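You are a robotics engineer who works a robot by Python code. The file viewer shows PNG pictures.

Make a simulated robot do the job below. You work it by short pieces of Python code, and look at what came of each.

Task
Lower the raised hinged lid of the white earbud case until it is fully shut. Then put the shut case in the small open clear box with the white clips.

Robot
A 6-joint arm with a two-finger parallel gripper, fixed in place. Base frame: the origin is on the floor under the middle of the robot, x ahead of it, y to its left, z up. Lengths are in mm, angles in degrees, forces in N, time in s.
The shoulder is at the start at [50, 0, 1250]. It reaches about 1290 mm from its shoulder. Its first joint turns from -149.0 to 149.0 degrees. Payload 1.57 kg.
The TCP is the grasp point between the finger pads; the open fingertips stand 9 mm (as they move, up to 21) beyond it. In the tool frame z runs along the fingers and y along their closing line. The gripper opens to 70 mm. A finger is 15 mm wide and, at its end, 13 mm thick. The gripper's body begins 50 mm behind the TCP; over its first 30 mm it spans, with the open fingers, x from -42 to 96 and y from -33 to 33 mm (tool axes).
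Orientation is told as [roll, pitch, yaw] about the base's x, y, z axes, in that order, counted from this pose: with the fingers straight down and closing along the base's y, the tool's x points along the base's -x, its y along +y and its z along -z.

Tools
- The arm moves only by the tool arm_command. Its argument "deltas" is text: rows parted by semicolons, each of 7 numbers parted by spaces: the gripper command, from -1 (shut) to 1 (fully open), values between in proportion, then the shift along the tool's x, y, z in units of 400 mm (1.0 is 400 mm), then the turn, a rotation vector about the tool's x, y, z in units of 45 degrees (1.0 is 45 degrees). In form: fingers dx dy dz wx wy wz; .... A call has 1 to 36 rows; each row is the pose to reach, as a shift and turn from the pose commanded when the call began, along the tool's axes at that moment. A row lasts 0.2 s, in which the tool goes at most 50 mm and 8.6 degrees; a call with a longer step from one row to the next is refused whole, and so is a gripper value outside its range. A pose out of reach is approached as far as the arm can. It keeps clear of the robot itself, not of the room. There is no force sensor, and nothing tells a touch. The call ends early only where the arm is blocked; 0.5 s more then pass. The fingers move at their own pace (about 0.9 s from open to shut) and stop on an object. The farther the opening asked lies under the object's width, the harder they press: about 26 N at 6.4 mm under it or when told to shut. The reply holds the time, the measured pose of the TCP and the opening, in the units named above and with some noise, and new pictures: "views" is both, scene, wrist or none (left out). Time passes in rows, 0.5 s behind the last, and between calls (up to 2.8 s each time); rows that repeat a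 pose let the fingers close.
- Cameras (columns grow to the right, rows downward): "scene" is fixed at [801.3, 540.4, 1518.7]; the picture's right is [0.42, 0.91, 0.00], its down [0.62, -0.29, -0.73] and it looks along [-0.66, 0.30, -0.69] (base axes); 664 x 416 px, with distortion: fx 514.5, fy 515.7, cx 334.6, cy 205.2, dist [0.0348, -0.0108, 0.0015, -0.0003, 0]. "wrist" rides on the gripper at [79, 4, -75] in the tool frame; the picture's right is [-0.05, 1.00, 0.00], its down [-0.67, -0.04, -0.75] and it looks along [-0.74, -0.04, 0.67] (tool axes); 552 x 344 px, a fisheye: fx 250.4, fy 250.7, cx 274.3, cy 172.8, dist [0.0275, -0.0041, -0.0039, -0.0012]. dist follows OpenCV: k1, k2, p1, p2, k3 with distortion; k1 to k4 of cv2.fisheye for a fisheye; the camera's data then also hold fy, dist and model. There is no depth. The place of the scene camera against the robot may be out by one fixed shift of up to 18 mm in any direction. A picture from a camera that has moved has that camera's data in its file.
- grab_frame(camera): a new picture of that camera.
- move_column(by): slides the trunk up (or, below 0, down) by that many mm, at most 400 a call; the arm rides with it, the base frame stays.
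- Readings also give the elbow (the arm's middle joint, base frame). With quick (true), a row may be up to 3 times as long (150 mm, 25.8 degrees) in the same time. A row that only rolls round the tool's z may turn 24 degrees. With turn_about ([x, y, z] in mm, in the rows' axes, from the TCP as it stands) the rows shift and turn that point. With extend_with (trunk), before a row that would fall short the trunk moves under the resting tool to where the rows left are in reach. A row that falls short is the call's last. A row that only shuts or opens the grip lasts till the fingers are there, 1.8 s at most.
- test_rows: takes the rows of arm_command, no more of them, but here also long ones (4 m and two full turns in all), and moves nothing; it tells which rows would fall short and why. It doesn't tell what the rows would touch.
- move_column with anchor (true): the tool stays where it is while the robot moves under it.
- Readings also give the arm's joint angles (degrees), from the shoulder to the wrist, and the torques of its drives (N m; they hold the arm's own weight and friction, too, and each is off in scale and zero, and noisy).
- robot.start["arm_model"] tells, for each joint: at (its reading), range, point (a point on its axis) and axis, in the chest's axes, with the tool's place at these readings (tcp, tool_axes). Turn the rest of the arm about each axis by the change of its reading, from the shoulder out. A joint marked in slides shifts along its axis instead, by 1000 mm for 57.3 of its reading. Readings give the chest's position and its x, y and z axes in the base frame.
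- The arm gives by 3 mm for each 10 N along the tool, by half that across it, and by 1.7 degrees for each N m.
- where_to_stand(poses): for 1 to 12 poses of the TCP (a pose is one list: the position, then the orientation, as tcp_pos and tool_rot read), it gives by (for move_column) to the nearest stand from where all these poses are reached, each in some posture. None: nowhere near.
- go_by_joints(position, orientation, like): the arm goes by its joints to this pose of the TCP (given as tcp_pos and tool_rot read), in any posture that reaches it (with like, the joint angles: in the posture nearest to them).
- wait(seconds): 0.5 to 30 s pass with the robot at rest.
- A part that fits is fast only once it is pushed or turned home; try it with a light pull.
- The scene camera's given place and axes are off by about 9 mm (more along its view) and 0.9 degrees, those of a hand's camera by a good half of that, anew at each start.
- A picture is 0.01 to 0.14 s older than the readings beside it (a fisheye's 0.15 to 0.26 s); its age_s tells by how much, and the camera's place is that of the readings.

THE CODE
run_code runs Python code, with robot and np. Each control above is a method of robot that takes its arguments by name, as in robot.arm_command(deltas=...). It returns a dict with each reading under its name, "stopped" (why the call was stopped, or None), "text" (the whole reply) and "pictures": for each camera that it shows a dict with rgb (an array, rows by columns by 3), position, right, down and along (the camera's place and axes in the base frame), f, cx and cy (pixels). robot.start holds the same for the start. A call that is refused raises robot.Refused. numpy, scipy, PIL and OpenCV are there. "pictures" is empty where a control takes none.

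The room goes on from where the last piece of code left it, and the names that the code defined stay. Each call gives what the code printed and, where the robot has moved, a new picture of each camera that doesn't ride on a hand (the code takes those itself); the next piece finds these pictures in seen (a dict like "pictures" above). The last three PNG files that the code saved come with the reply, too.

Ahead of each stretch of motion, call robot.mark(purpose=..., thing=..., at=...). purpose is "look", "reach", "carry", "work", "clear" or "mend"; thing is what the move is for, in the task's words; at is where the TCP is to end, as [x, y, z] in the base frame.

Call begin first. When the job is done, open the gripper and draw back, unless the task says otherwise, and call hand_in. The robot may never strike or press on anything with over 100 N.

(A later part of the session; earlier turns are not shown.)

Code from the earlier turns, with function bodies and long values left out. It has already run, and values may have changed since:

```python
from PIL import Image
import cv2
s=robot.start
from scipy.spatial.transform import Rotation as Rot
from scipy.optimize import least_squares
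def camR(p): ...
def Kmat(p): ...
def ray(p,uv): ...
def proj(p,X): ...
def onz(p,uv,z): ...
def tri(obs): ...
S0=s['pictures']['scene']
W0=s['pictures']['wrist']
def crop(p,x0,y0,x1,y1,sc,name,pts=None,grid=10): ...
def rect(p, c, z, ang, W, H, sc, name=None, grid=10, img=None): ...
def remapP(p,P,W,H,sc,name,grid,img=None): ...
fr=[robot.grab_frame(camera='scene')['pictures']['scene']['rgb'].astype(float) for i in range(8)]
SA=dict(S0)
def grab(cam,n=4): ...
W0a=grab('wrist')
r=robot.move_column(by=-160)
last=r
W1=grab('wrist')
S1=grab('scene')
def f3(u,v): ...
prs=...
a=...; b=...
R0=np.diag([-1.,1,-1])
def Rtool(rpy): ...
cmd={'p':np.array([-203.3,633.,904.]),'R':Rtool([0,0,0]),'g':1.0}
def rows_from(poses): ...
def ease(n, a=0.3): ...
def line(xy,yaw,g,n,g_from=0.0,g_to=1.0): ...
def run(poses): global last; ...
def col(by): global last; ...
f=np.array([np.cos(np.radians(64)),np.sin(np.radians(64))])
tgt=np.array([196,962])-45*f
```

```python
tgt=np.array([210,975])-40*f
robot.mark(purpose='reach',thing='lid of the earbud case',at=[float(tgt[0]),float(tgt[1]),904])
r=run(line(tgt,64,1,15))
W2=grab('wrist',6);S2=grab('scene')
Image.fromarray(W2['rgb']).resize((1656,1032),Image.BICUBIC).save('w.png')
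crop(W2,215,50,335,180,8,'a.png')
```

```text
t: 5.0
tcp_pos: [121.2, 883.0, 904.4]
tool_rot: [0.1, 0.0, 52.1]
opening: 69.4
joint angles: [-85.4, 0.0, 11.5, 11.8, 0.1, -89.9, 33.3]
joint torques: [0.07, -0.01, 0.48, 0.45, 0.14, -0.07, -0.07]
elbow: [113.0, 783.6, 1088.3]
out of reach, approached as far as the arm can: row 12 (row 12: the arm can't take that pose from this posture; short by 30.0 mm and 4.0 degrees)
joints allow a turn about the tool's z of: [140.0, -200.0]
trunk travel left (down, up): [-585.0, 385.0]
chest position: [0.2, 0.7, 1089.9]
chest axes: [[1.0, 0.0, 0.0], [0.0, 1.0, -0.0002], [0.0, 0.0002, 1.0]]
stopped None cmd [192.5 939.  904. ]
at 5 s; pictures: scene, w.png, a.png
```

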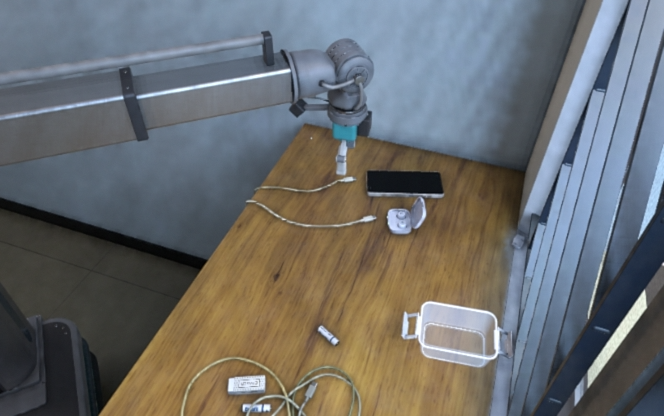

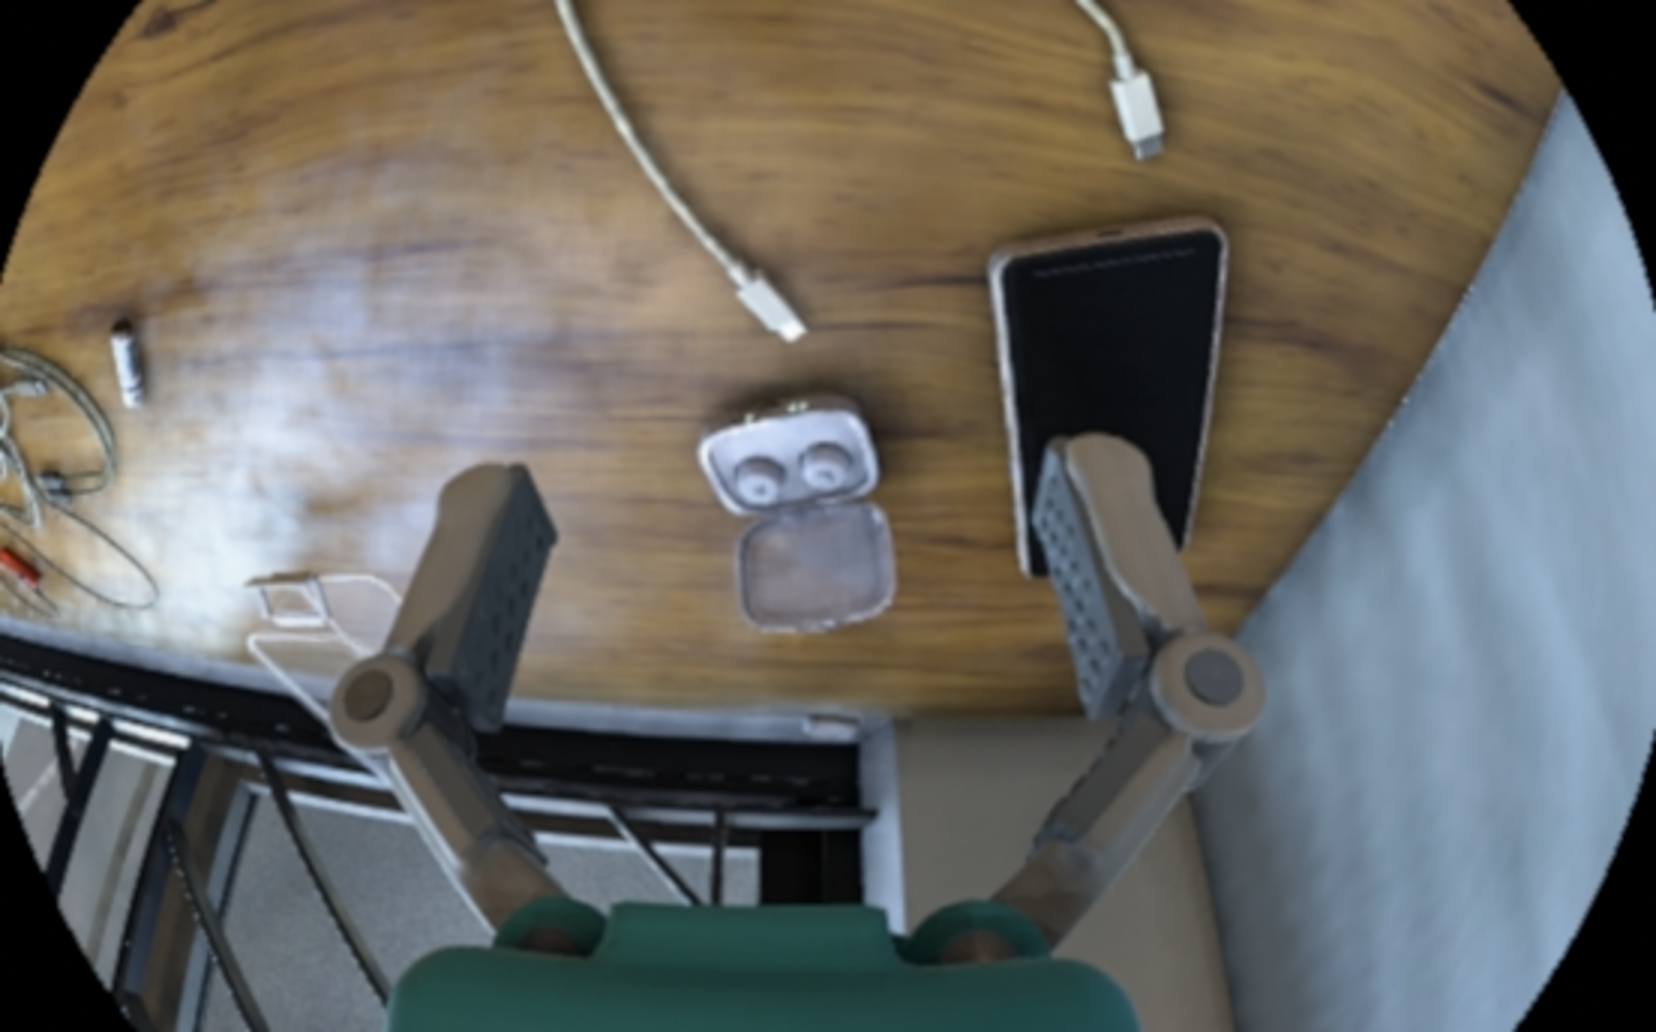

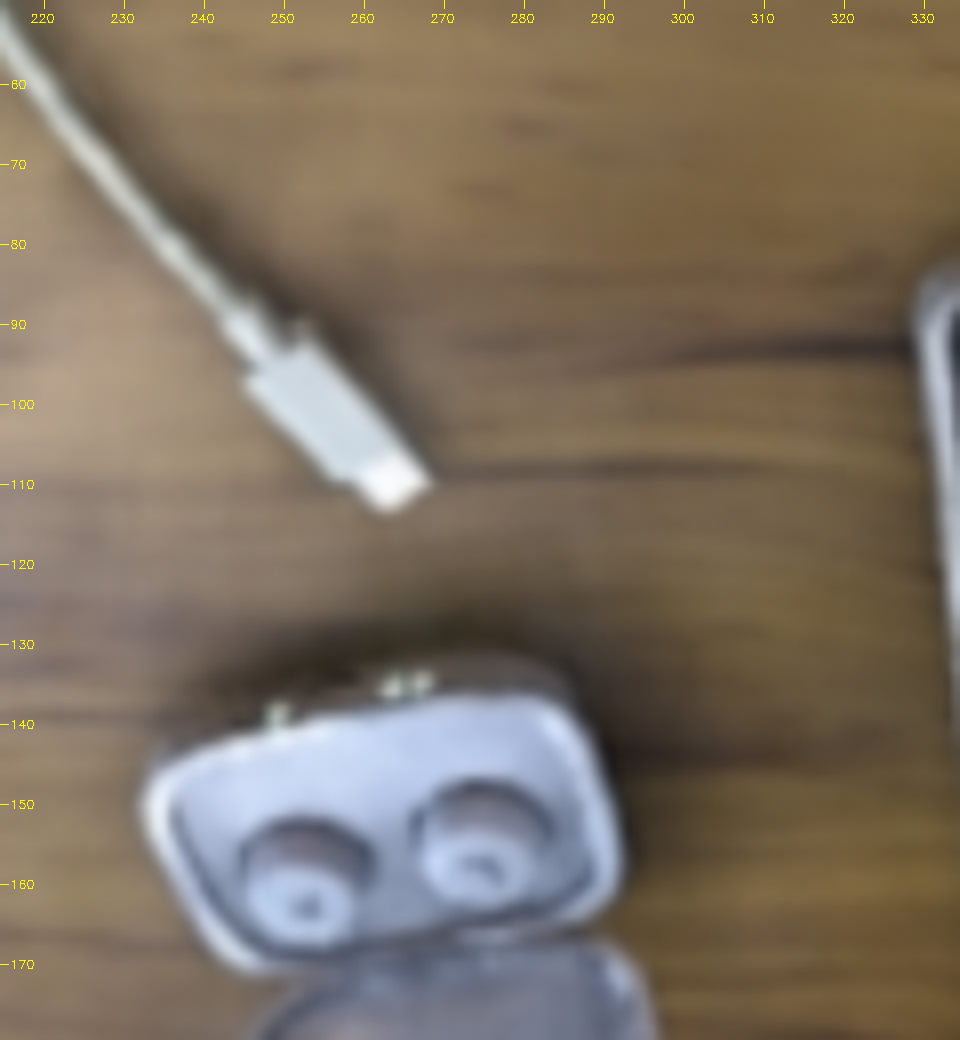

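```python
cmd['p']=np.array([-203.3,633.,904.]);cmd['R']=Rtool([0,0,0])
ps=line(tgt,64,1,15)
for i in (9,10,11): print(i+1,ps[i][0],Rot.from_matrix(ps[i][1]@R0).as_euler('xyz',degrees=True))
def toolpose(p):
    # tool pose from the wrist camera's reported pose
    return p
Ct=np.array([camR(W0)[i]@R0 for i in range(3)]); 
print(W2['position'],camR(W2))
cmd['p'],cmd['R']=ps[10][0].copy(),ps[10][1]
for dxy in ([0,0],[24,18],[71,56],[130,160],[350,30]):
    res=[]
    for dz in (-4,-3,-2,-1,0,1,2,3,4):
        t=robot.test_rows(deltas=rows_from([(cmd['p']+[dxy[0],dxy[1],dz],Rtool([0,0,60]),1)]))['text']
        res.append('ok' if t.startswith('every') else t.split('short by')[1][:8])
    print(dxy,res)
print(robot.test_rows(deltas=rows_from(ps[11:]))['text'])
```

```text
10 [ 78.8 851.1 904. ] [ 0.   0.  45.6]
11 [112.5 877.2 904. ] [ 0.   0.  51.1]
12 [143.6 901.3 904. ] [ 0.   0.  56.1]
[ 69.9 825.1 979.7] [[-0.8  0.7  0. ]
 [ 0.4  0.5  0.7]
 [ 0.5  0.6 -0.7]]
[0, 0] [' 5.0 mm ', ' 4.0 mm ', ' 3.0 mm ', 'ok', 'ok', 'ok', 'ok', 'ok', 'ok']
[24, 18] [' 15.0 mm', ' 15.0 mm', ' 8.0 mm ', 'ok', 'ok', 'ok', 'ok', 'ok', ' 8.0 mm ']
[71, 56] [' 45.0 mm', ' 34.0 mm', ' 11.0 mm', 'ok', 'ok', 'ok', 'ok', 'ok', ' 34.0 mm']
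[130, 160] [' 125.0 m', ' 114.0 m', ' 104.0 m', ' 62.0 mm', ' 21.0 mm', 'ok', 'ok', 'ok', 'ok']
[350, 30] [' 242.0 m', ' 231.0 m', ' 218.0 m', ' 174.0 m', ' 153.0 m', 'ok', 'ok', 'ok', 'ok']
every row is in reach
at 5 s; pictures: scene
```

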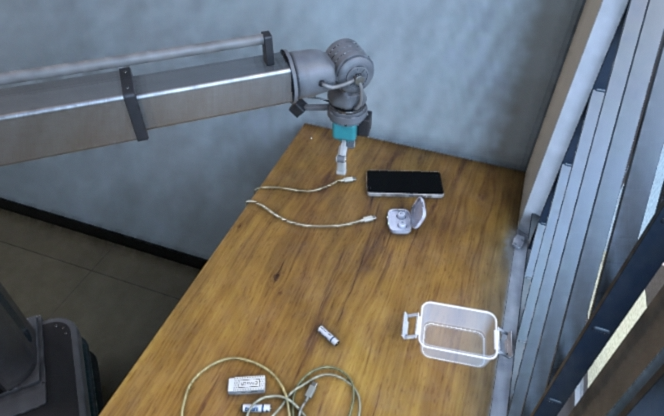

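```python
P=[robot.grab_frame(camera='wrist')['pictures']['wrist'] for i in range(12)]
np.set_printoptions(precision=3)
print(np.std([p['position'] for p in P],0),np.mean([p['position'] for p in P],0),np.std([p['along'] for p in P],0))
print(robot.grab_frame(camera='wrist').keys())
np.set_printoptions(precision=1)
Wt=dict(W2);Wt['position']=np.array([79,4,-75.]);Wt['right'],Wt['down'],Wt['along']=camR(W0)@R0
pts=proj(Wt,[[x,y,z] for x in(7.5,-7.5) for y in(-34.7,34.7) for z in (9,-9)])
print(pts)
crop(W2,100,140,200,260,9,'a.png',pts=pts);crop(W2,330,130,430,255,9,'b.png',pts=pts)
crop(W2,220,120,315,220,11,'c.png')
```

```text
[0. 0. 0.] [ 69.9 825.1 979.7] [0. 0. 0.]
dict_keys(['stopped', 'text', 'taken', 'pictures'])
[[198.1 143.2]
 [189.1 172.5]
 [351.3 136.8]
 [360.8 166.1]
 [206.  165.7]
 [199.1 194.6]
 [346.4 160.3]
 [354.  189.4]]
at 5 s; pictures: a.png, b.png, c.png
```

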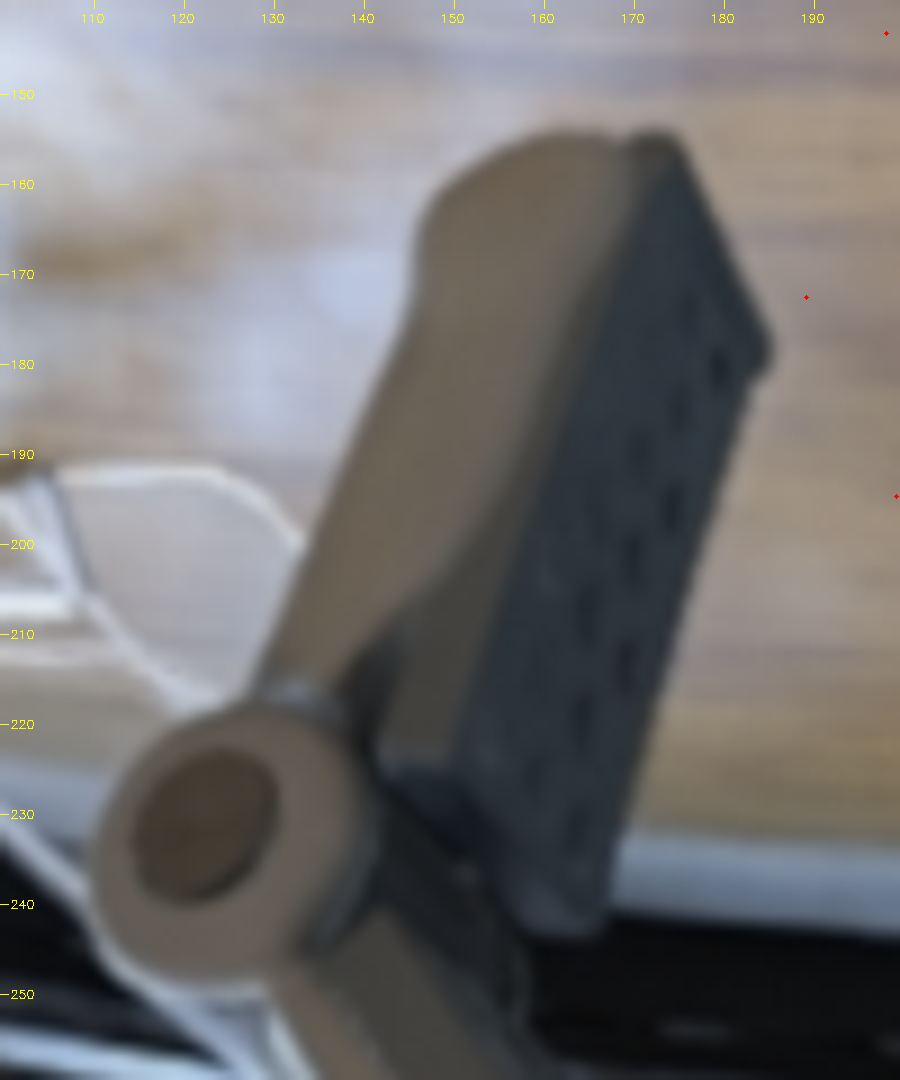

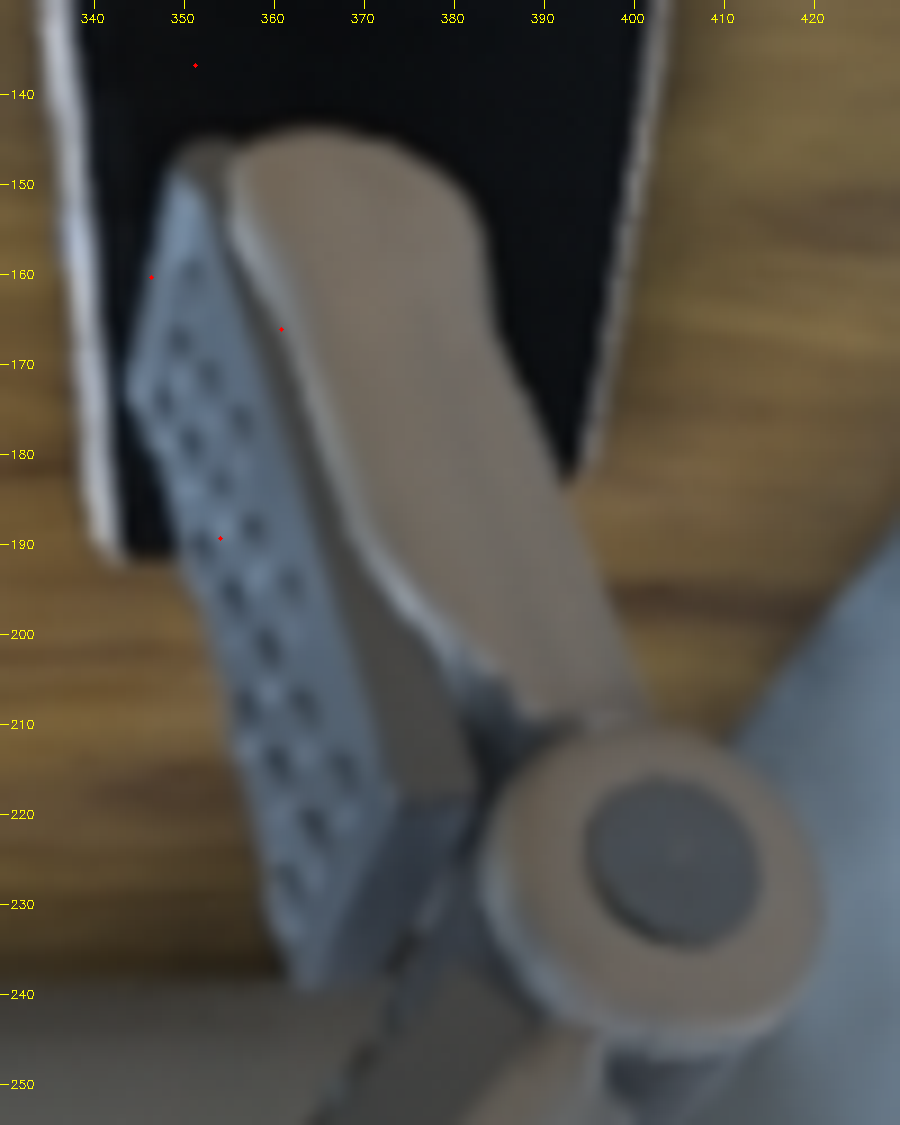

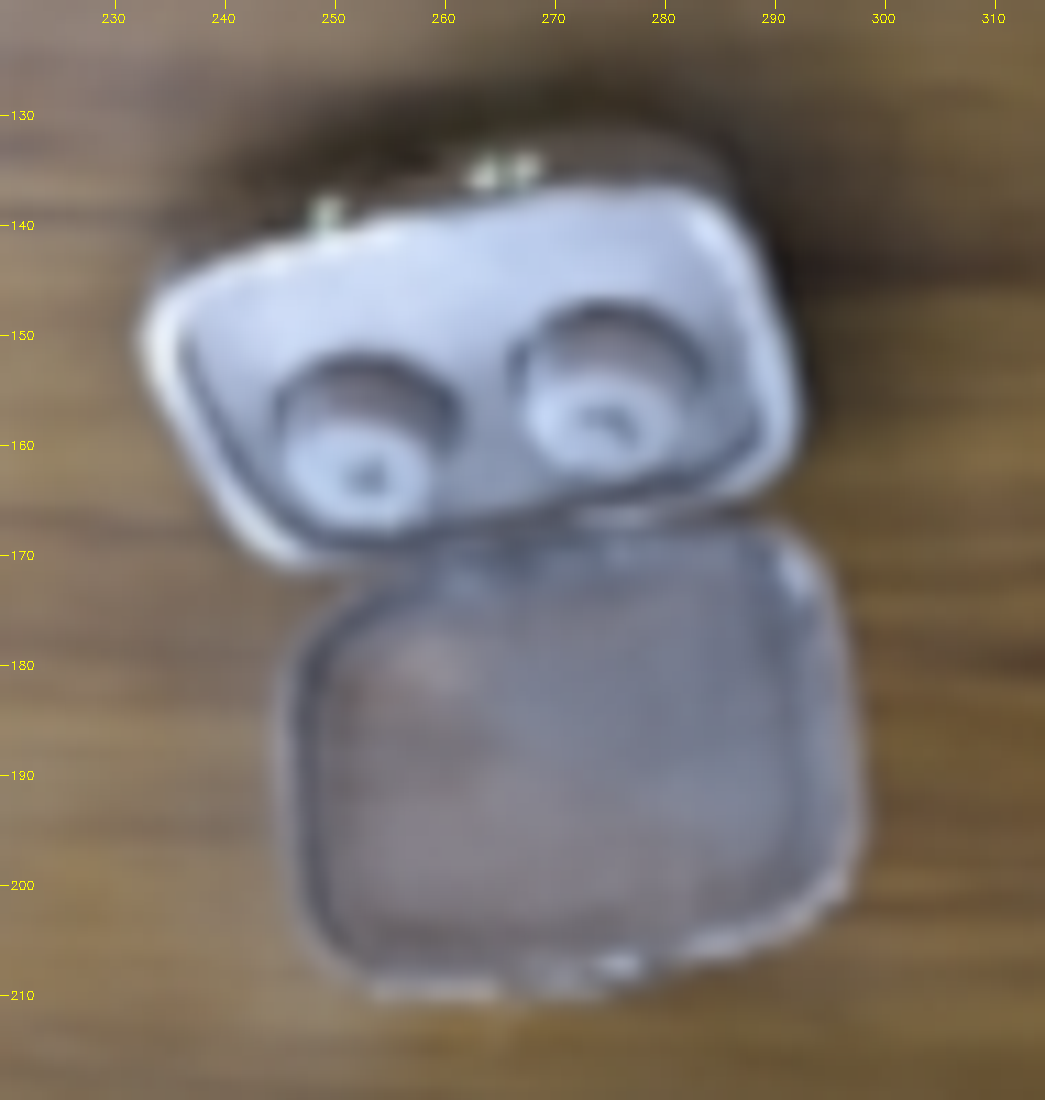

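```python
Cn=camR(W0)@R0   # rows: cam axes in tool frame (given)
U,_,Vt=np.linalg.svd(Cn);Cn=U@Vt;cn=np.array([79,4,-75.])
def toolof(p):
    Rt=camR(p).T@Cn; return p['position']-Rt@cn,Rt
def setcam(p,pos,M):
    q=dict(p);q['position']=pos;q['right'],q['down'],q['along']=M;return q
def fixW(p,e):
    t,Rt=toolof(p);M=Cn@Rot.from_rotvec(e[3:6],degrees=True).as_matrix().T
    return setcam(p,t+Rt@(cn+e[:3]),M@Rt.T)
def toolcam(e): return setcam(W2,cn+e[:3],Cn@Rot.from_rotvec(e[3:6],degrees=True).as_matrix().T)
Us,_,Vs=np.linalg.svd(camR(S0));MS=Us@Vs
def fixS(p,e): return setcam(p,S0['position']+e[:3],MS@Rot.from_rotvec(e[3:6],degrees=True).as_matrix().T)
for w in (W0a,W1,W2):
    t,Rt=toolof(w);print(t,np.round(Rot.from_matrix(Rt@R0).as_euler('xyz',degrees=True),2).tolist())
views={'S':SA,'W0':W0a,'W1':W1,'W2':W2}
feat={'dot':{'S':(311.2,138),'W0':f3(1324,182),'W1':f3(1482,341)},
'plug1':{'S':(348,178.8),'W0':(420.5,137.5),'W1':f3(1352,589),'W2':f3(1137,107)},
'plug2':{'S':(367.8,218.3),'W0':(396.5,176.6),'W2':(254,101.5)},
'ph_a':{'S':(366.7,170.3),'W0':(440.5,138),'W2':f3(1222,227),'W1':f3(1422,584)},
'ph_b':{'S':(367.3,191.3),'W0':(419.5,158),'W2':f3(1001,262),'W1':f3(1339,648)},
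'ph_c':{'S':(443.3,192.8),'W0':(453,176.3),'W2':(343,192.3),'W1':f3(1426,677)},
'bud1':{'S':(401,213),'W2':(274.5,157.7)},'bud2':{'S':(402.3,221.7),'W2':(253,163)},
'led1':{'S':(387.3,216.6),'W0':(407.7,182.8),'W2':(265.5,135.3)},'led2':{'S':(388.3,223),'W0':(403.3,187),'W2':(249.2,139)},
'corner':{'S':(305,123.5),'W0':f3(1361,77),'W1':f3(1550,214)}}
padobs=[((1,-1,0),(175.3,155)),((-1,-1,0),(185.7,178.5)),((1,-1,1),(150,225)),((-1,-1,1),(166.5,243)),((1,1,0),(348.3,148)),((-1,1,0),(343.3,172)),((1,1,1),(373.7,218.5)),((-1,1,1),(361.5,238.5))]
knW=[(-1,(122.5,231.2)),(1,(404.3,225.4))]
knS=[('W0',-1,(126,16.6)),('W0',1,(176.3,8.3)),('W1',-1,(148,93.4)),('W1',1,(192.6,84.1))]
plane=[]   # (view a, uv a, view b, uv b) on the table plane
extra=[]
def cams(x):
    out={};k=0
    for n,v in views.items():
        if n=='S': out[n]=fixS(v,x[6:12])
        else:
            q=fixW(v,x[:6]);d=x[20+6*k:26+6*k];k+=1
            out[n]=setcam(q,q['position']+d[:3],camR(q)@Rot.from_rotvec(d[3:],degrees=True).as_matrix().T)
    return out
def BA(x0=None,verbose=True):
    nv=len(views)-1;o=20+6*nv;names=list(feat)
    x=np.zeros(o+3*len(names));x[12:20]=[34.7,7.5,9,-28,9,46,-27,755]
    if x0 is not None: x[:20]=x0[:20]
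    C=cams(x)
    for i,n in enumerate(names): x[o+3*i:o+3*i+3]=tri([(C[v],uv) for v,uv in feat[n].items()])[0]
    grp={}
    for a,ua,b,ub in plane: grp.setdefault((a,b),[]).append((*ua,*ub))
    grp={k:np.array(v) for k,v in grp.items()}
    def res(x,parts=False):
        C=cams(x);T=toolcam(x[:6]);hg,hw,zt,zb,kx,ky,kz,zT=x[12:20];r={}
        r['prior']=np.r_[x[:3]/4,x[3:6]/0.5,x[6:9]/12,x[9:12]/0.8,(hg-34.7)/0.5,(hw-7.5)/0.5,(zt-9)/0.7,(kx-9)/3,(x[20:o].reshape(-1,6)/[.4,.4,.4,.06,.06,.06]).ravel()]
        r['pad']=(proj(T,[[a*hw,b*hg,zb if c else zt] for (a,b,c),uv in padobs])-[uv for _,uv in padobs]).ravel()/1.0
        r['knW']=(proj(T,[[kx,b*ky,kz] for b,uv in knW])-[uv for _,uv in knW]).ravel()/0.7
        r['knS']=np.concatenate([proj(C['S'],toolof(views[v])[0]+toolof(views[v])[1]@[-kx,b*ky,kz])-uv for v,b,uv in knS])/0.5
        for i,n in enumerate(names): r[n]=np.concatenate([proj(C[v],x[o+3*i:o+3*i+3])-uv for v,uv in feat[n].items()])/0.6
        r['dotz']=np.array([(x[o+2]-zT-0.5)/1.5])
        for (a,b),g in grp.items(): r[a+b]=(proj(C[b],onz(C[a],g[:,:2],zT))-g[:,2:]).ravel()/0.6
        for i,fn in enumerate(extra): r['x%d'%i]=fn(x,C,T)
        return r if parts else np.concatenate(list(r.values()))
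    so=least_squares(res,x,loss='soft_l1',f_scale=1.5,x_scale='jac');x=so.x
    sd=np.sqrt(np.diag(np.linalg.inv(so.jac.T@so.jac)))
    if verbose:
        print('wrist',x[:6].round(2).tolist(),sd[:6].round(2).tolist());print('scene',x[6:12].round(2).tolist(),sd[6:12].round(2).tolist());print('geom',x[12:20],sd[12:20])
        rr=res(x,True)
        for k,v in rr.items(): print(k,(x[o+3*names.index(k):][:3] if k in names else ''),v if len(v)<=16 else ('rms %.2f n %d'%(np.sqrt(np.mean(v**2)),len(v))))
    return x,cams(x)
X,C=BA()
```

```text
[-203.4  634.9 1063.9] [0.0, 0.0, 0.0]
[-204.1  634.4  904.6] [-0.05, -0.09, -0.02]
[121.6 885.1 904.8] [-0.02, -0.06, 52.12]
wrist [-5.46, 5.05, 12.86, -0.26, -0.24, 0.12] [1.16, 0.41, 1.36, 0.15, 0.23, 0.18]
scene [5.35, 4.12, -12.95, -0.08, -0.46, -0.19] [6.62, 5.99, 6.87, 0.19, 0.43, 0.29]
geom [ 35.7   7.2   8.8 -24.    8.4  45.9 -28.  755. ] [0.6 0.2 0.7 1.  1.4 0.5 1.4 2.6]
prior  rms 1.07 n 34
pad  [-1.1  0.4 -0.9 -0.5  1.4 -0.6  1.4  0.7  2.  -1.   1.6 -0.6 -2.9  0.2
 -1.   1. ]
knW  [-0.1  0.7 -0.  -0.8]
knS  [ 0.3  1.1  0.   0.7 -0.2 -1.1 -0.7 -1.7]
dot [-134.8  922.5  755.5] [ 0.3  0.3 -1.  -0.8  0.7  0.6]
plug1 [ 39.7 935.6 758.8] [-0.3 -0.4 -0.4 -1.2  1.7  0.4 -0.6  0.1]
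plug2 [168.4 918.4 759.4] [ 0.3  0.2  0.2  0.9  0.1 -0.4]
ph_a [ 34.6 984.7 763.5] [-0.2 -1.2 -0.3 -2.4 -0.3  0.5 -0.4  0.3]
ph_b [ 99.8 953.1 763.1] [ 0.4  0.4 -1.1  0.1  1.2  0.2 -1.6  0.4]
ph_c [ 173.1 1096.5  764.1] [ 0.1  0.7  0.5  0.5 -0.2 -1.5  3.2  1.9]
bud1 [195.  978.8 773.6] [-0.1  0.1  0.   0. ]
bud2 [217.8 968.6 774.4] [ 0.1 -0.1 -0.  -0.1]
led1 [185.5 953.6 765.6] [ 0.3 -0.2 -0.2  0.1 -0.  -0.1]
led2 [202.  946.3 765.3] [-0.   0.  -0.5  0.   0.2  0.1]
corner [-200.4  932.4  752.9] [-0.2  0.5 -0.2  0.3  0.5 -0.2]
dotz  [0.]
at 5 s; pictures: none, as the robot has not moved
```

```python
def planeimg(p,z,x0,x1,y0,y1,res):
    xs=np.arange(x0,x1,res);ys=np.arange(y0,y1,res);Xg,Yg=np.meshgrid(xs,ys)
    P=np.stack([Xg,Yg,np.full_like(Xg,z,dtype=float)],-1).astype(float)
    uv=proj(p,P.reshape(-1,3)).reshape(*Xg.shape,2).astype(np.float32)
    rgb=cv2.remap(p['rgb'],uv[...,0],uv[...,1],cv2.INTER_CUBIC)
    h,w=p['rgb'].shape[:2]
    m=np.ones((h,w),np.uint8);m[:3]=0;m[-3:]=0;m[:,:3]=0;m[:,-3:]=0
    if p['model']=='fisheye':
        yy,xx=np.mgrid[:h,:w];m[np.hypot(xx-276,yy-172)>275]=0
        for poly in p.get('occ',OCC_OPEN): cv2.fillPoly(m,[np.array(poly,np.int32)],0)
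    ok=cv2.remap(m,uv[...,0],uv[...,1],cv2.INTER_NEAREST)>0
    ok&=((P-p['position'])@p['along'])>0
    return rgb,ok,P
OCC_OPEN=[[(140,150),(180,148),(192,180),(170,250),(200,295),(330,295),(355,245),(337,172),(345,138),(390,140),(430,230),(380,344),(120,344),(102,232)]]
def match(a,b,C,zT,box=(-150,560,600,1250),res=1.0,half=22,step=25,srch=7,blur=1.6,thr=0.8):
    A,oa,P=planeimg(C[a],zT,*box,res);B,ob,_=planeimg(C[b],zT,*box,res)
    def hp(I):
        g=np.log(I[...,:2].astype(np.float32).mean(-1)+8);return cv2.GaussianBlur(g,(0,0),blur)-cv2.GaussianBlur(g,(0,0),blur*4)
    gA,gB=hp(A),hp(B)
    # keep only bare wood, judged in the scene view and by the table's outline
    Sx,os_,_=planeimg(C['S'],zT,*box,res);Sf=Sx.astype(float)
    wood=((Sf[...,0]-Sf[...,2])>18)&(Sf[...,0]<185)
    wood=cv2.erode(wood.astype(np.uint8),np.ones((13,13)))>0
    for I,o in((A,oa),(B,ob)): pass
    ok=oa&ob&wood&os_;out=[];ds=[]
    for y in range(half+srch,ok.shape[0]-half-srch,step):
        for x in range(half+srch,ok.shape[1]-half-srch,step):
            if not ok[y-half-2:y+half+3,x-half-2:x+half+3].all(): continue
            cc=cv2.matchTemplate(gB[y-half-srch:y+half+srch+1,x-half-srch:x+half+srch+1],gA[y-half:y+half+1,x-half:x+half+1],cv2.TM_CCOEFF_NORMED)
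            j,i=np.unravel_index(cc.argmax(),cc.shape)
            if cc[j,i]<thr or min(i,j)<1 or max(i,j)>2*srch-1: continue
            g=np.array([cc[j,i+1]-cc[j,i-1],cc[j+1,i]-cc[j-1,i]])/2
            xy=(cc[j+1,i+1]+cc[j-1,i-1]-cc[j+1,i-1]-cc[j-1,i+1])/4
            H=np.array([[cc[j,i+1]+cc[j,i-1]-2*cc[j,i],xy],[xy,cc[j+1,i]+cc[j-1,i]-2*cc[j,i]]])
            ev=np.linalg.eigvalsh(-H)
            if ev[0]<0.006: continue
            d=(np.array([i,j])-srch-np.linalg.solve(H,g))*res
            out.append((a,proj(C[a],P[y,x]),b,proj(C[b],P[y,x]+[d[0],d[1],0])));ds.append(d)
    print(a,b,len(out),np.mean(ds,0) if ds else '',np.std(ds,0) if ds else '')
    return out
for it in range(2):
    plane=[]
    for a,b in(('S','W2'),('S','W0'),('S','W1'),('W0','W2'),('W1','W2'),('W0','W1')): plane+=match(a,b,C,X[19],blur=2.0,thr=0.75)
    X,C=BA(X,verbose=it==1)
ims=[planeimg(C[n],X[19],-150,560,600,1250,1.2)[0] for n in views]
Image.fromarray(np.vstack([np.hstack(ims[:2]),np.hstack(ims[2:])])).save('a.png')
```

```text
S W2 11 [ 1.3 -0.1] [2.5 2.3]
S W0 19 [0.5 0.2] [0.7 0.6]
S W1 18 [-1.9 -2.9] [0.5 0.6]
W0 W2 3 [-3.1  1.5] [0.8 1.1]
W1 W2 3 [0.3 3.7] [0.4 0.3]
W0 W1 34 [-3.3 -2.3] [1.2 1.6]
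S W2 11 [ 0.4 -0.2] [1.7 1.6]
S W0 20 [-0.3  0.2] [1.  0.6]
S W1 17 [-0.  -0.6] [0.4 0.6]
W0 W2 3 [-0.5  0.4] [0.7 1. ]
W1 W2 2 [-0.6  0.8] [0.9 1.4]
W0 W1 32 [0.1 0.4] [1.1 1.9]
wrist [-6.22, 4.94, 13.75, -0.29, -0.31, 0.08] [0.8, 0.33, 1.13, 0.09, 0.11, 0.15]
scene [1.22, 1.21, -16.02, 0.18, -0.44, -0.22] [2.92, 3.57, 2.62, 0.12, 0.12, 0.17]
geom [ 35.3   7.2   8.8 -23.6   7.8  45.8 -27.2 757.7] [0.4 0.2 0.7 0.9 1.1 0.5 1.2 1.3]
prior  rms 2.42 n 34
pad  [-1.4  0.3 -1.1 -0.5  1.2 -0.6  1.2  0.7  1.8 -1.   1.5 -0.6 -3.1  0.2
 -1.2  0.9]
knW  [-0.1  0.8 -0.1 -0.8]
knS  [ 1.   0.6  0.9  0.6 -0.2 -1.  -0.5 -1.3]
dot [-134.2  921.8  758.8] [ 0.5 -0.1 -0.4 -0.1 -0.  -0.1]
plug1 [ 40.5 934.4 761.8] [ 0.  -0.1 -0.8  0.   0.5 -0.1  0.   0.1]
plug2 [167.2 917.8 761.7] [ 0.5  0.   0.   0.9  0.1 -0.5]
ph_a [ 35.5 982.8 766.5] [-0.2 -0.7 -1.  -1.1  0.4  0.9 -2.  -0.1]
ph_b [ 99.6 951.5 766.4] [ 0.3  0.3 -1.7  0.9  1.5  0.3 -2.6 -0.3]
ph_c [ 172.2 1094.3  766.7] [-0.2  1.1 -0.1  0.6  0.2 -0.5  2.3  0.7]
bud1 [193.5 977.5 775.6] [-0.2  0.2  0.1  0.1]
bud2 [216.1 967.5 776.2] [ 0. -0. -0. -0.]
led1 [184.1 952.6 767.9] [ 0.3 -0.2 -0.5 -0.   0.  -0. ]
led2 [200.5 945.4 767.5] [ 0.  -0.1 -0.8 -0.2  0.2  0.2]
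corner [-199.6  931.3  756.5] [-0.4 -0.   0.6  0.9 -0.3 -0.5]
dotz  [0.4]
SW2  rms 1.94 n 22
SW0  rms 0.53 n 40
SW1  rms 0.53 n 34
W0W2  [-2.5 -1.5  0.2  0.5  0.4  0.3]
W1W2  [-2.6 -1.7  1.   0.9]
W0W1  rms 1.01 n 64
at 5 s; pictures: a.png
```

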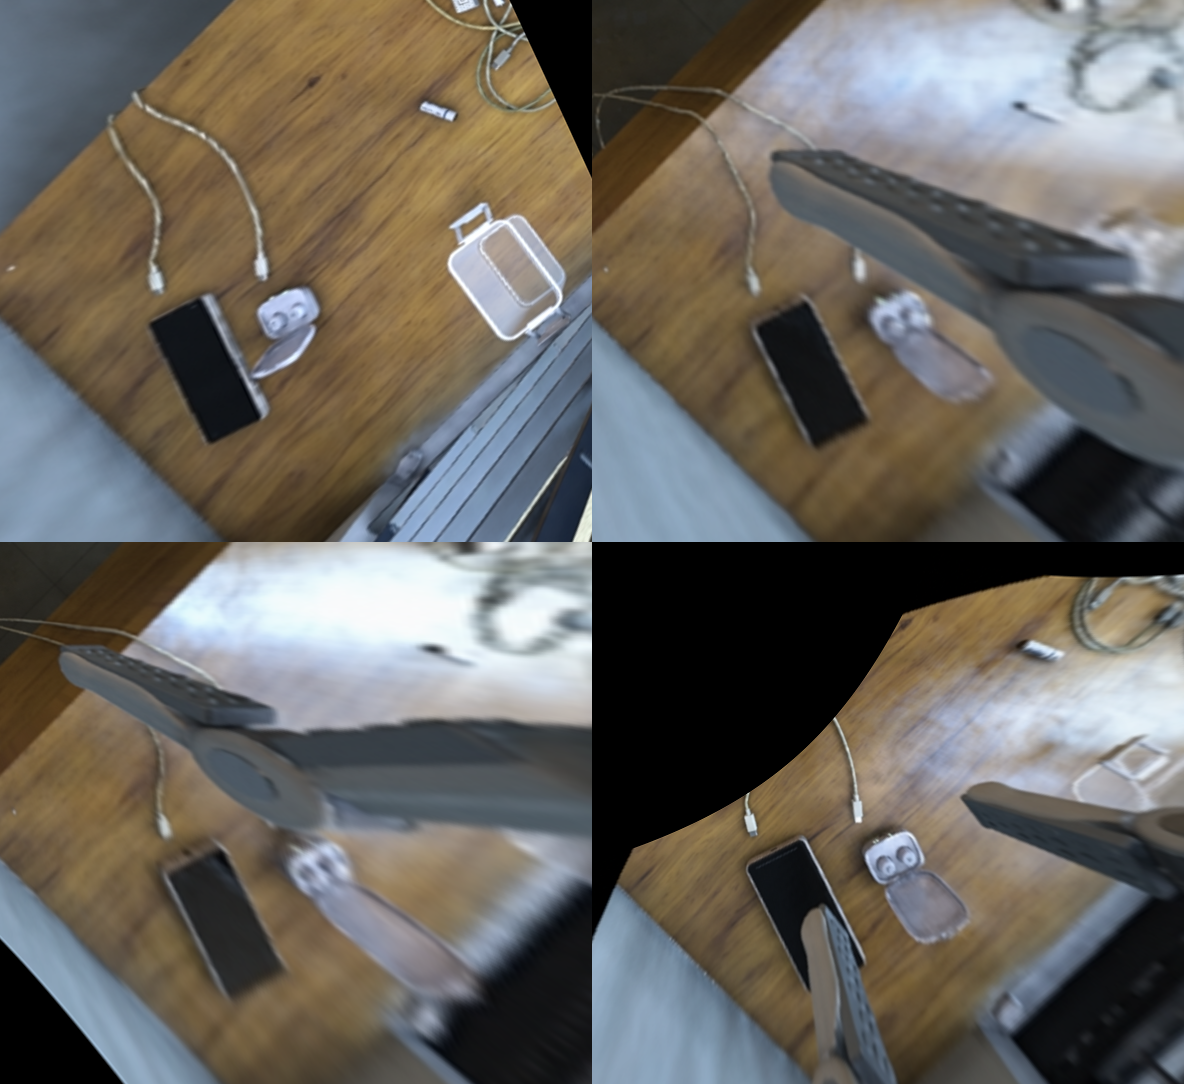

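```python
print(np.round(X[20:38].reshape(-1,6),2).tolist())
cc=(203,969)
rows=[]
for z in (769,773):
    rows.append(np.hstack([rect(C[n],cc,z,-25,90,70,6) for n in('S','W2')]))
Image.fromarray(np.vstack(rows)).save('a.png')
# lid plane views
def lidview(p,c,ang,hy,hz,al,sc=6):
    a=np.radians(ang);ex=np.array([np.cos(a),np.sin(a),0]);ey=np.array([-np.sin(a),np.cos(a),0])
    es=-ey*np.cos(np.radians(al))+np.array([0,0,1])*np.sin(np.radians(al))
    W,H=90,70;xs=(np.arange(W*sc)-W*sc/2)/sc;ys=-(np.arange(H*sc)-H*sc/2)/sc+20
    Xg,Yg=np.meshgrid(xs,ys);P=np.array([c[0],c[1],hz])+hy*ey+Xg[...,None]*ex+Yg[...,None]*es
    return remapP(p,P,W,H,sc,None,10)
rows=[np.hstack([lidview(C[n],cc,-25,22,772,al) for n in('S','W2')]) for al in (102,110)]
Image.fromarray(np.vstack(rows)).save('b.png')
crop(SA,380,190,435,240,18,'c.png',grid=5)
```

```text
[[-0.05, -0.22, -0.2, -0.04, 0.01, -0.02], [0.1, 0.46, 5.2, 0.11, -0.06, -0.02], [-0.07, 0.05, -0.51, -0.04, 0.0, 0.03]]
at 5 s; pictures: a.png, b.png, c.png
```

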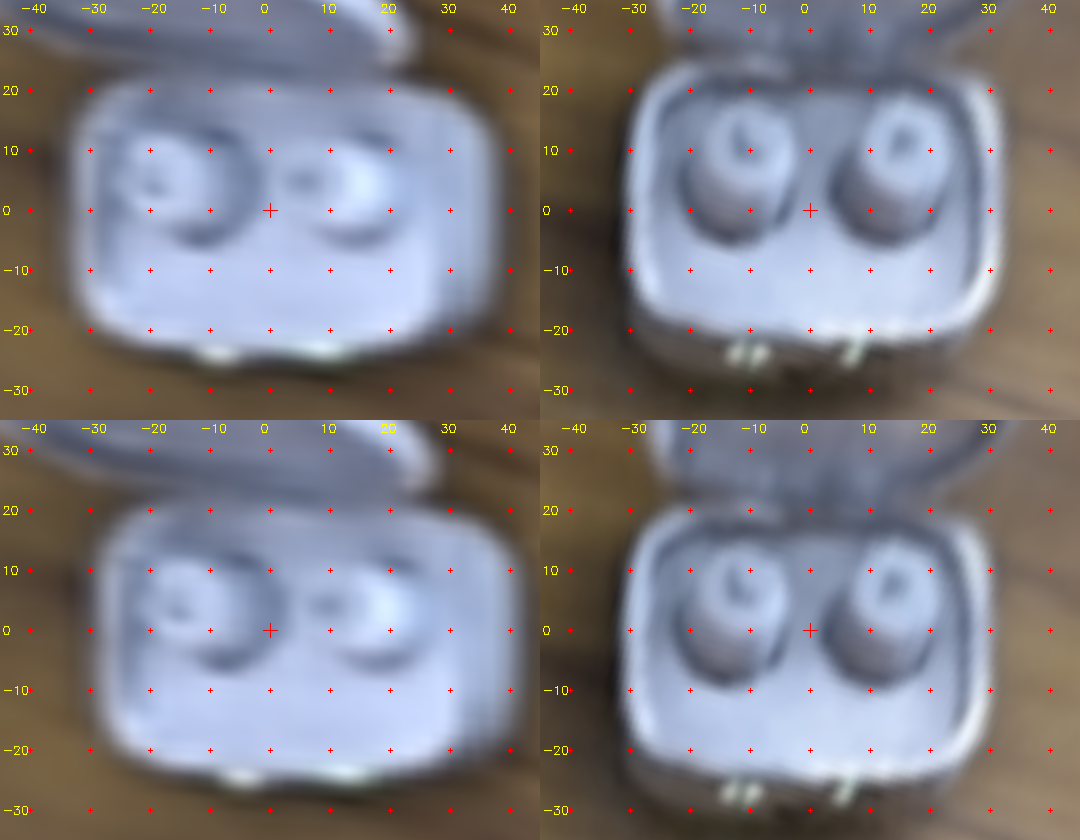

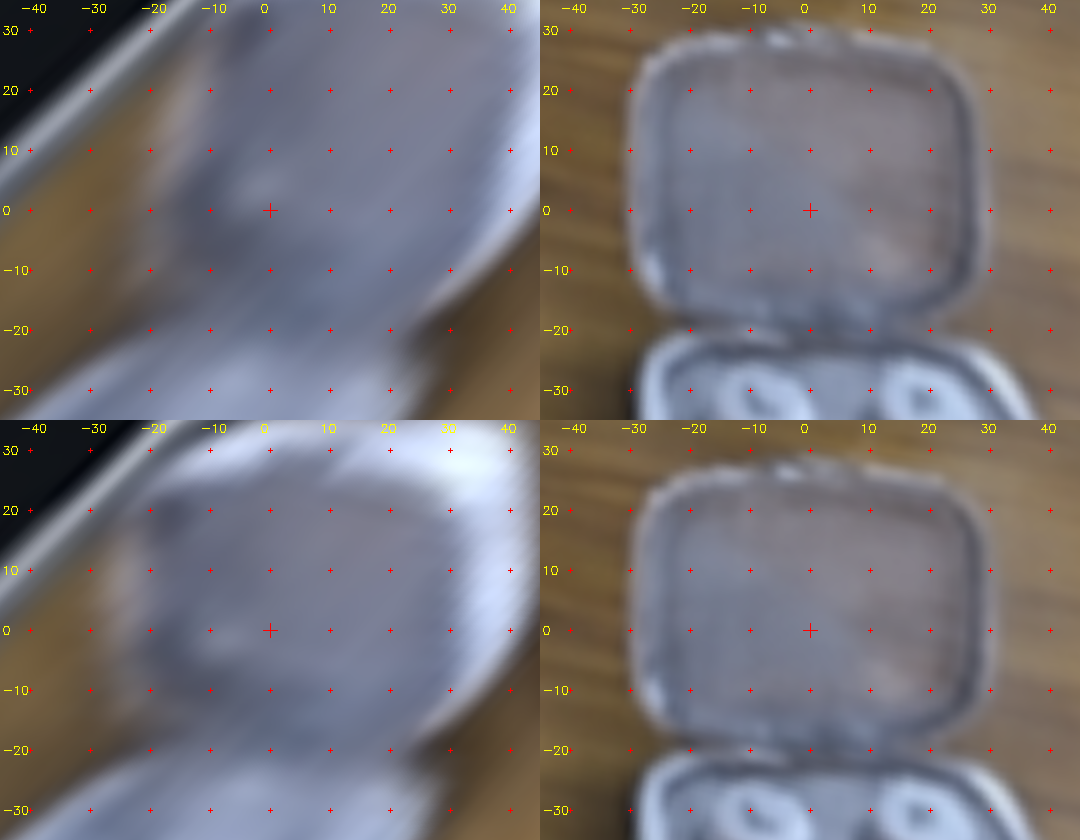

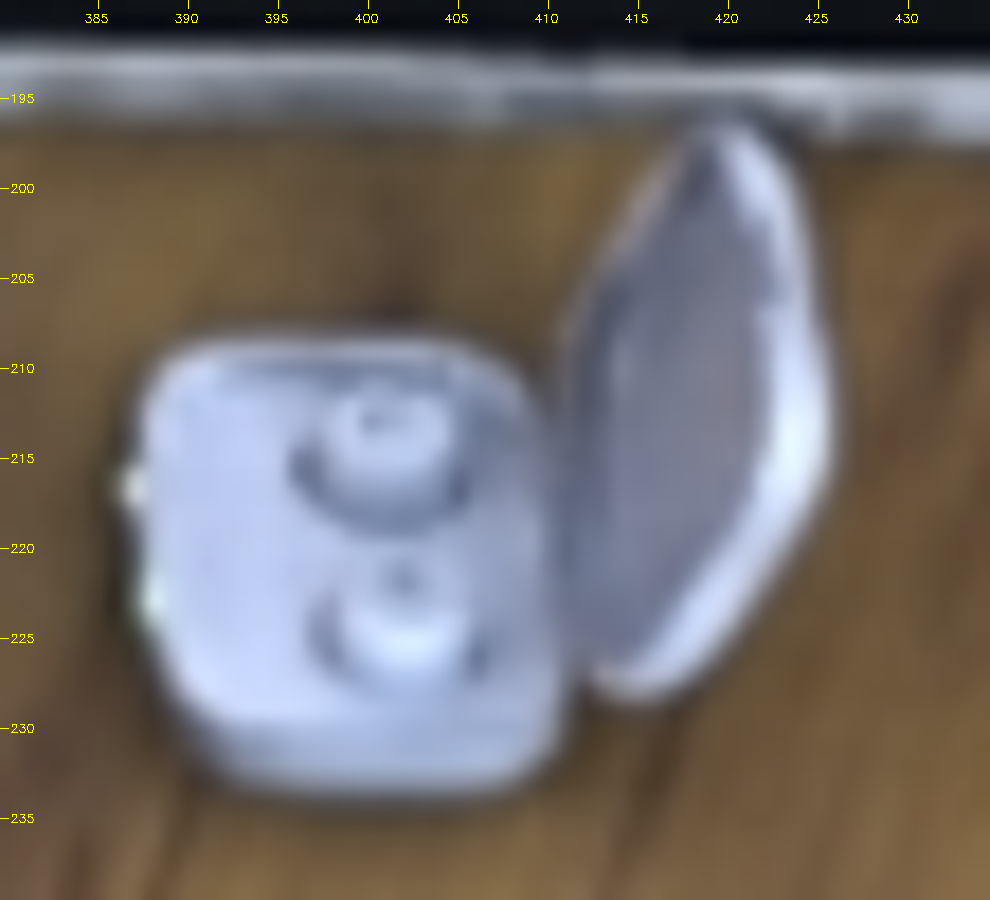

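```python
W2b=grab('wrist',8);S2b=grab('scene',6)
print(W2b['position']-W2['position'])
g1=W2['rgb'][20:130,150:420,1].astype(np.float32);g2=W2b['rgb'][20:130,150:420,1].astype(np.float32)
print(cv2.phaseCorrelate(g1,g2),np.abs(g1-g2).mean())
views['W2']=W2b
import inspect
loose={'W1':8.0}
src=None
def BA(x0=None,verbose=True):
    nv=len(views)-1;o=20+6*nv;names=list(feat)
    x=np.zeros(o+3*len(names));x[12:20]=[34.7,7.5,9,-28,9,46,-27,755]
    if x0 is not None: x[:20]=x0[:20]
    C=cams(x);wn=[n for n in views if n!='S']
    sig=np.array([[.6,.6,loose.get(n,.6),.08,.08,.08] for n in wn])
    for i,n in enumerate(names): x[o+3*i:o+3*i+3]=tri([(C[v],uv) for v,uv in feat[n].items()])[0]
    grp={}
    for a,ua,b,ub in plane: grp.setdefault((a,b),[]).append((*ua,*ub))
    grp={k:np.array(v) for k,v in grp.items()}
    def tp(v,x):
        t,Rt=toolof(views[v]);k=wn.index(v);return t+(x[20+6*k:23+6*k] if v not in loose else 0),Rt
    def res(x,parts=False):
        C=cams(x);T=toolcam(x[:6]);hg,hw,zt,zb,kx,ky,kz,zT=x[12:20];r={}
        r['prior']=np.r_[x[:3]/5,x[3:6]/0.5,x[6:9]/12,x[9:12]/0.8,(hg-34.7)/0.5,(hw-7.5)/0.5,(zt-9)/0.7,(kx-9)/3,(x[20:o].reshape(-1,6)/sig).ravel()]
        r['pad']=(proj(T,[[a*hw,b*hg,zb if c else zt] for (a,b,c),uv in padobs])-[uv for _,uv in padobs]).ravel()/1.5
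        r['knW']=(proj(T,[[kx,b*ky,kz] for b,uv in knW])-[uv for _,uv in knW]).ravel()/0.7
        r['knS']=np.concatenate([proj(C['S'],tp(v,x)[0]+tp(v,x)[1]@[-kx,b*ky,kz])-uv for v,b,uv in knS])/0.5
        for i,n in enumerate(names): r[n]=np.concatenate([proj(C[v],x[o+3*i:o+3*i+3])-uv for v,uv in feat[n].items()])/0.6
        r['dotz']=np.array([(x[o+2]-zT-0.5)/1.5])
        for (a,b),g in grp.items(): r[a+b]=(proj(C[b],onz(C[a],g[:,:2],zT))-g[:,2:]).ravel()/0.7
        for i,fn in enumerate(extra): r['x%d'%i]=fn(x,C,T,tp)
        return r if parts else np.concatenate(list(r.values()))
    so=least_squares(res,x,loss='soft_l1',f_scale=1.5,x_scale='jac');x=so.x
    sd=np.sqrt(np.diag(np.linalg.inv(so.jac.T@so.jac)))
    if verbose:
        print('wrist',x[:6].round(2).tolist(),sd[:6].round(2).tolist());print('scene',x[6:12].round(2).tolist(),sd[6:12].round(2).tolist());print('geom',x[12:20],sd[12:20]);print(np.round(x[20:o].reshape(-1,6),2).tolist())
        rr=res(x,True)
        for k,v in rr.items(): print(k,(x[o+3*names.index(k):][:3] if k in names else ''),v if len(v)<=16 else ('rms %.2f n %d'%(np.sqrt(np.mean(v**2)),len(v))))
    return x,cams(x)
X,C=BA(X)
def rr_outline(a=30.5,b=22.5,n=4.0,N=48):
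    t=np.linspace(0,2*np.pi,N,endpoint=False);return np.c_[a*np.sign(np.cos(t))*np.abs(np.cos(t))**(2/n),b*np.sign(np.sin(t))*np.abs(np.sin(t))**(2/n)]
def caseframe(c,ang):
    a=np.radians(ang);return np.array([np.cos(a),np.sin(a),0]),np.array([-np.sin(a),np.cos(a),0])
def casepts(c,ang,zr,al,ts=(0,),sc=(1,)):
    ex,ey=caseframe(c,ang);O=np.array([c[0],c[1],zr]);o=rr_outline();ez=np.array([0,0,1.])
    body=O+o[:,:1]*ex+o[:,1:]*ey
    es=-ey*np.cos(np.radians(al))+ez*np.sin(np.radians(al));en=ey*np.sin(np.radians(al))+ez*np.cos(np.radians(al))
    lids=[O+23*ey+k*o[:,:1]*ex+(23-k*o[:,1:])*es+t*en for t,k in zip(ts,sc)]
    return np.vstack([body]+lids)
Pm=casepts((203,969),-25.5,770.5,113,ts=(0,7),sc=(1,.85))
crop(C['S'],380,190,435,240,16,'a.png',grid=5,pts=proj(C['S'],Pm));crop(C['W2'],220,120,315,220,9,'b.png',pts=proj(C['W2'],Pm))
t2,R2=toolof(W2b)
crop(S2b,320,115,380,185,13,'c.png',pts=proj(C['S'],[t2+R2@[x,y,9] for x in(-7.5,7.5) for y in(-35,35,-47,47)]+[t2+R2@[x,y,X[18]] for x in(-X[16],X[16]) for y in(-X[17],X[17])]))
```

```text
[0. 0. 0.]
((-0.006073770553655322, 0.0067182800419800515), 0.9696551786823038) 0.6803367
wrist [-6.2, 5.09, 13.76, -0.2, -0.31, 0.13] [0.82, 0.35, 1.17, 0.1, 0.13, 0.16]
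scene [-0.09, 1.65, -16.24, 0.16, -0.44, -0.21] [3.26, 3.89, 3.04, 0.13, 0.13, 0.19]
geom [ 35.3   7.2   8.8 -23.6   7.8  45.7 -27.3 758.8] [0.4 0.3 0.7 1.  1.1 0.5 1.2 1.4]
[[-0.02, -0.33, 0.59, 0.01, -0.03, -0.02], [0.01, 0.26, 7.68, 0.04, -0.01, -0.03], [-0.23, 0.01, -0.11, -0.03, -0.0, 0.05]]
prior  rms 0.74 n 34
pad  [-0.8  0.1 -0.6 -0.3  0.8 -0.5  0.9  0.5  1.2 -0.8  0.9 -0.3 -2.2  0.2
 -0.9  0.8]
knW  [-0.1  0.6 -0.1 -0.6]
knS  [ 0.4  0.4  0.4  0.3 -0.1 -0.5 -0.3 -0.8]
dot [-133.9  921.3  759.9] [ 0.5 -0.2 -0.3 -0.1 -0.2 -0.1]
plug1 [ 40.7 933.7 763.1] [ 0.  -0.1 -0.7  0.1  0.6 -0.1 -0.1  0. ]
plug2 [167.  917.2 762.8] [ 0.5 -0.   0.3  0.7 -0.  -0.5]
ph_a [ 35.8 982.  767.7] [-0.2 -0.7 -1.  -1.1  0.3  0.9 -1.9 -0.1]
ph_b [ 99.5 950.7 767.7] [ 0.2  0.2 -1.5  0.9  1.3  0.3 -2.3 -0.4]
ph_c [ 172.  1093.2  767.7] [-0.3  1.2 -0.   0.4  0.1 -0.4  2.6  0.7]
bud1 [193.2 976.9 776.5] [-0.2  0.2  0.1  0.1]
bud2 [215.7 966.9 777.2] [ 0. -0. -0. -0.]
led1 [183.8 952.  769. ] [ 0.2 -0.3 -0.2 -0.3 -0.1  0. ]
led2 [200.1 944.8 768.6] [-0.  -0.1 -0.5 -0.4  0.   0.2]
corner [-199.4  930.9  757.7] [-0.4 -0.2  0.8  0.8 -0.5 -0.5]
dotz  [0.4]
SW2  rms 1.61 n 22
SW0  rms 0.44 n 40
SW1  rms 0.45 n 34
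W0W2  [-2.  -1.4  0.5  0.3  0.6  0.3]
W1W2  [-2.  -1.4  1.3  0.8]
W0W1  rms 0.85 n 64
at 5 s; pictures: a.png, b.png, c.png
```

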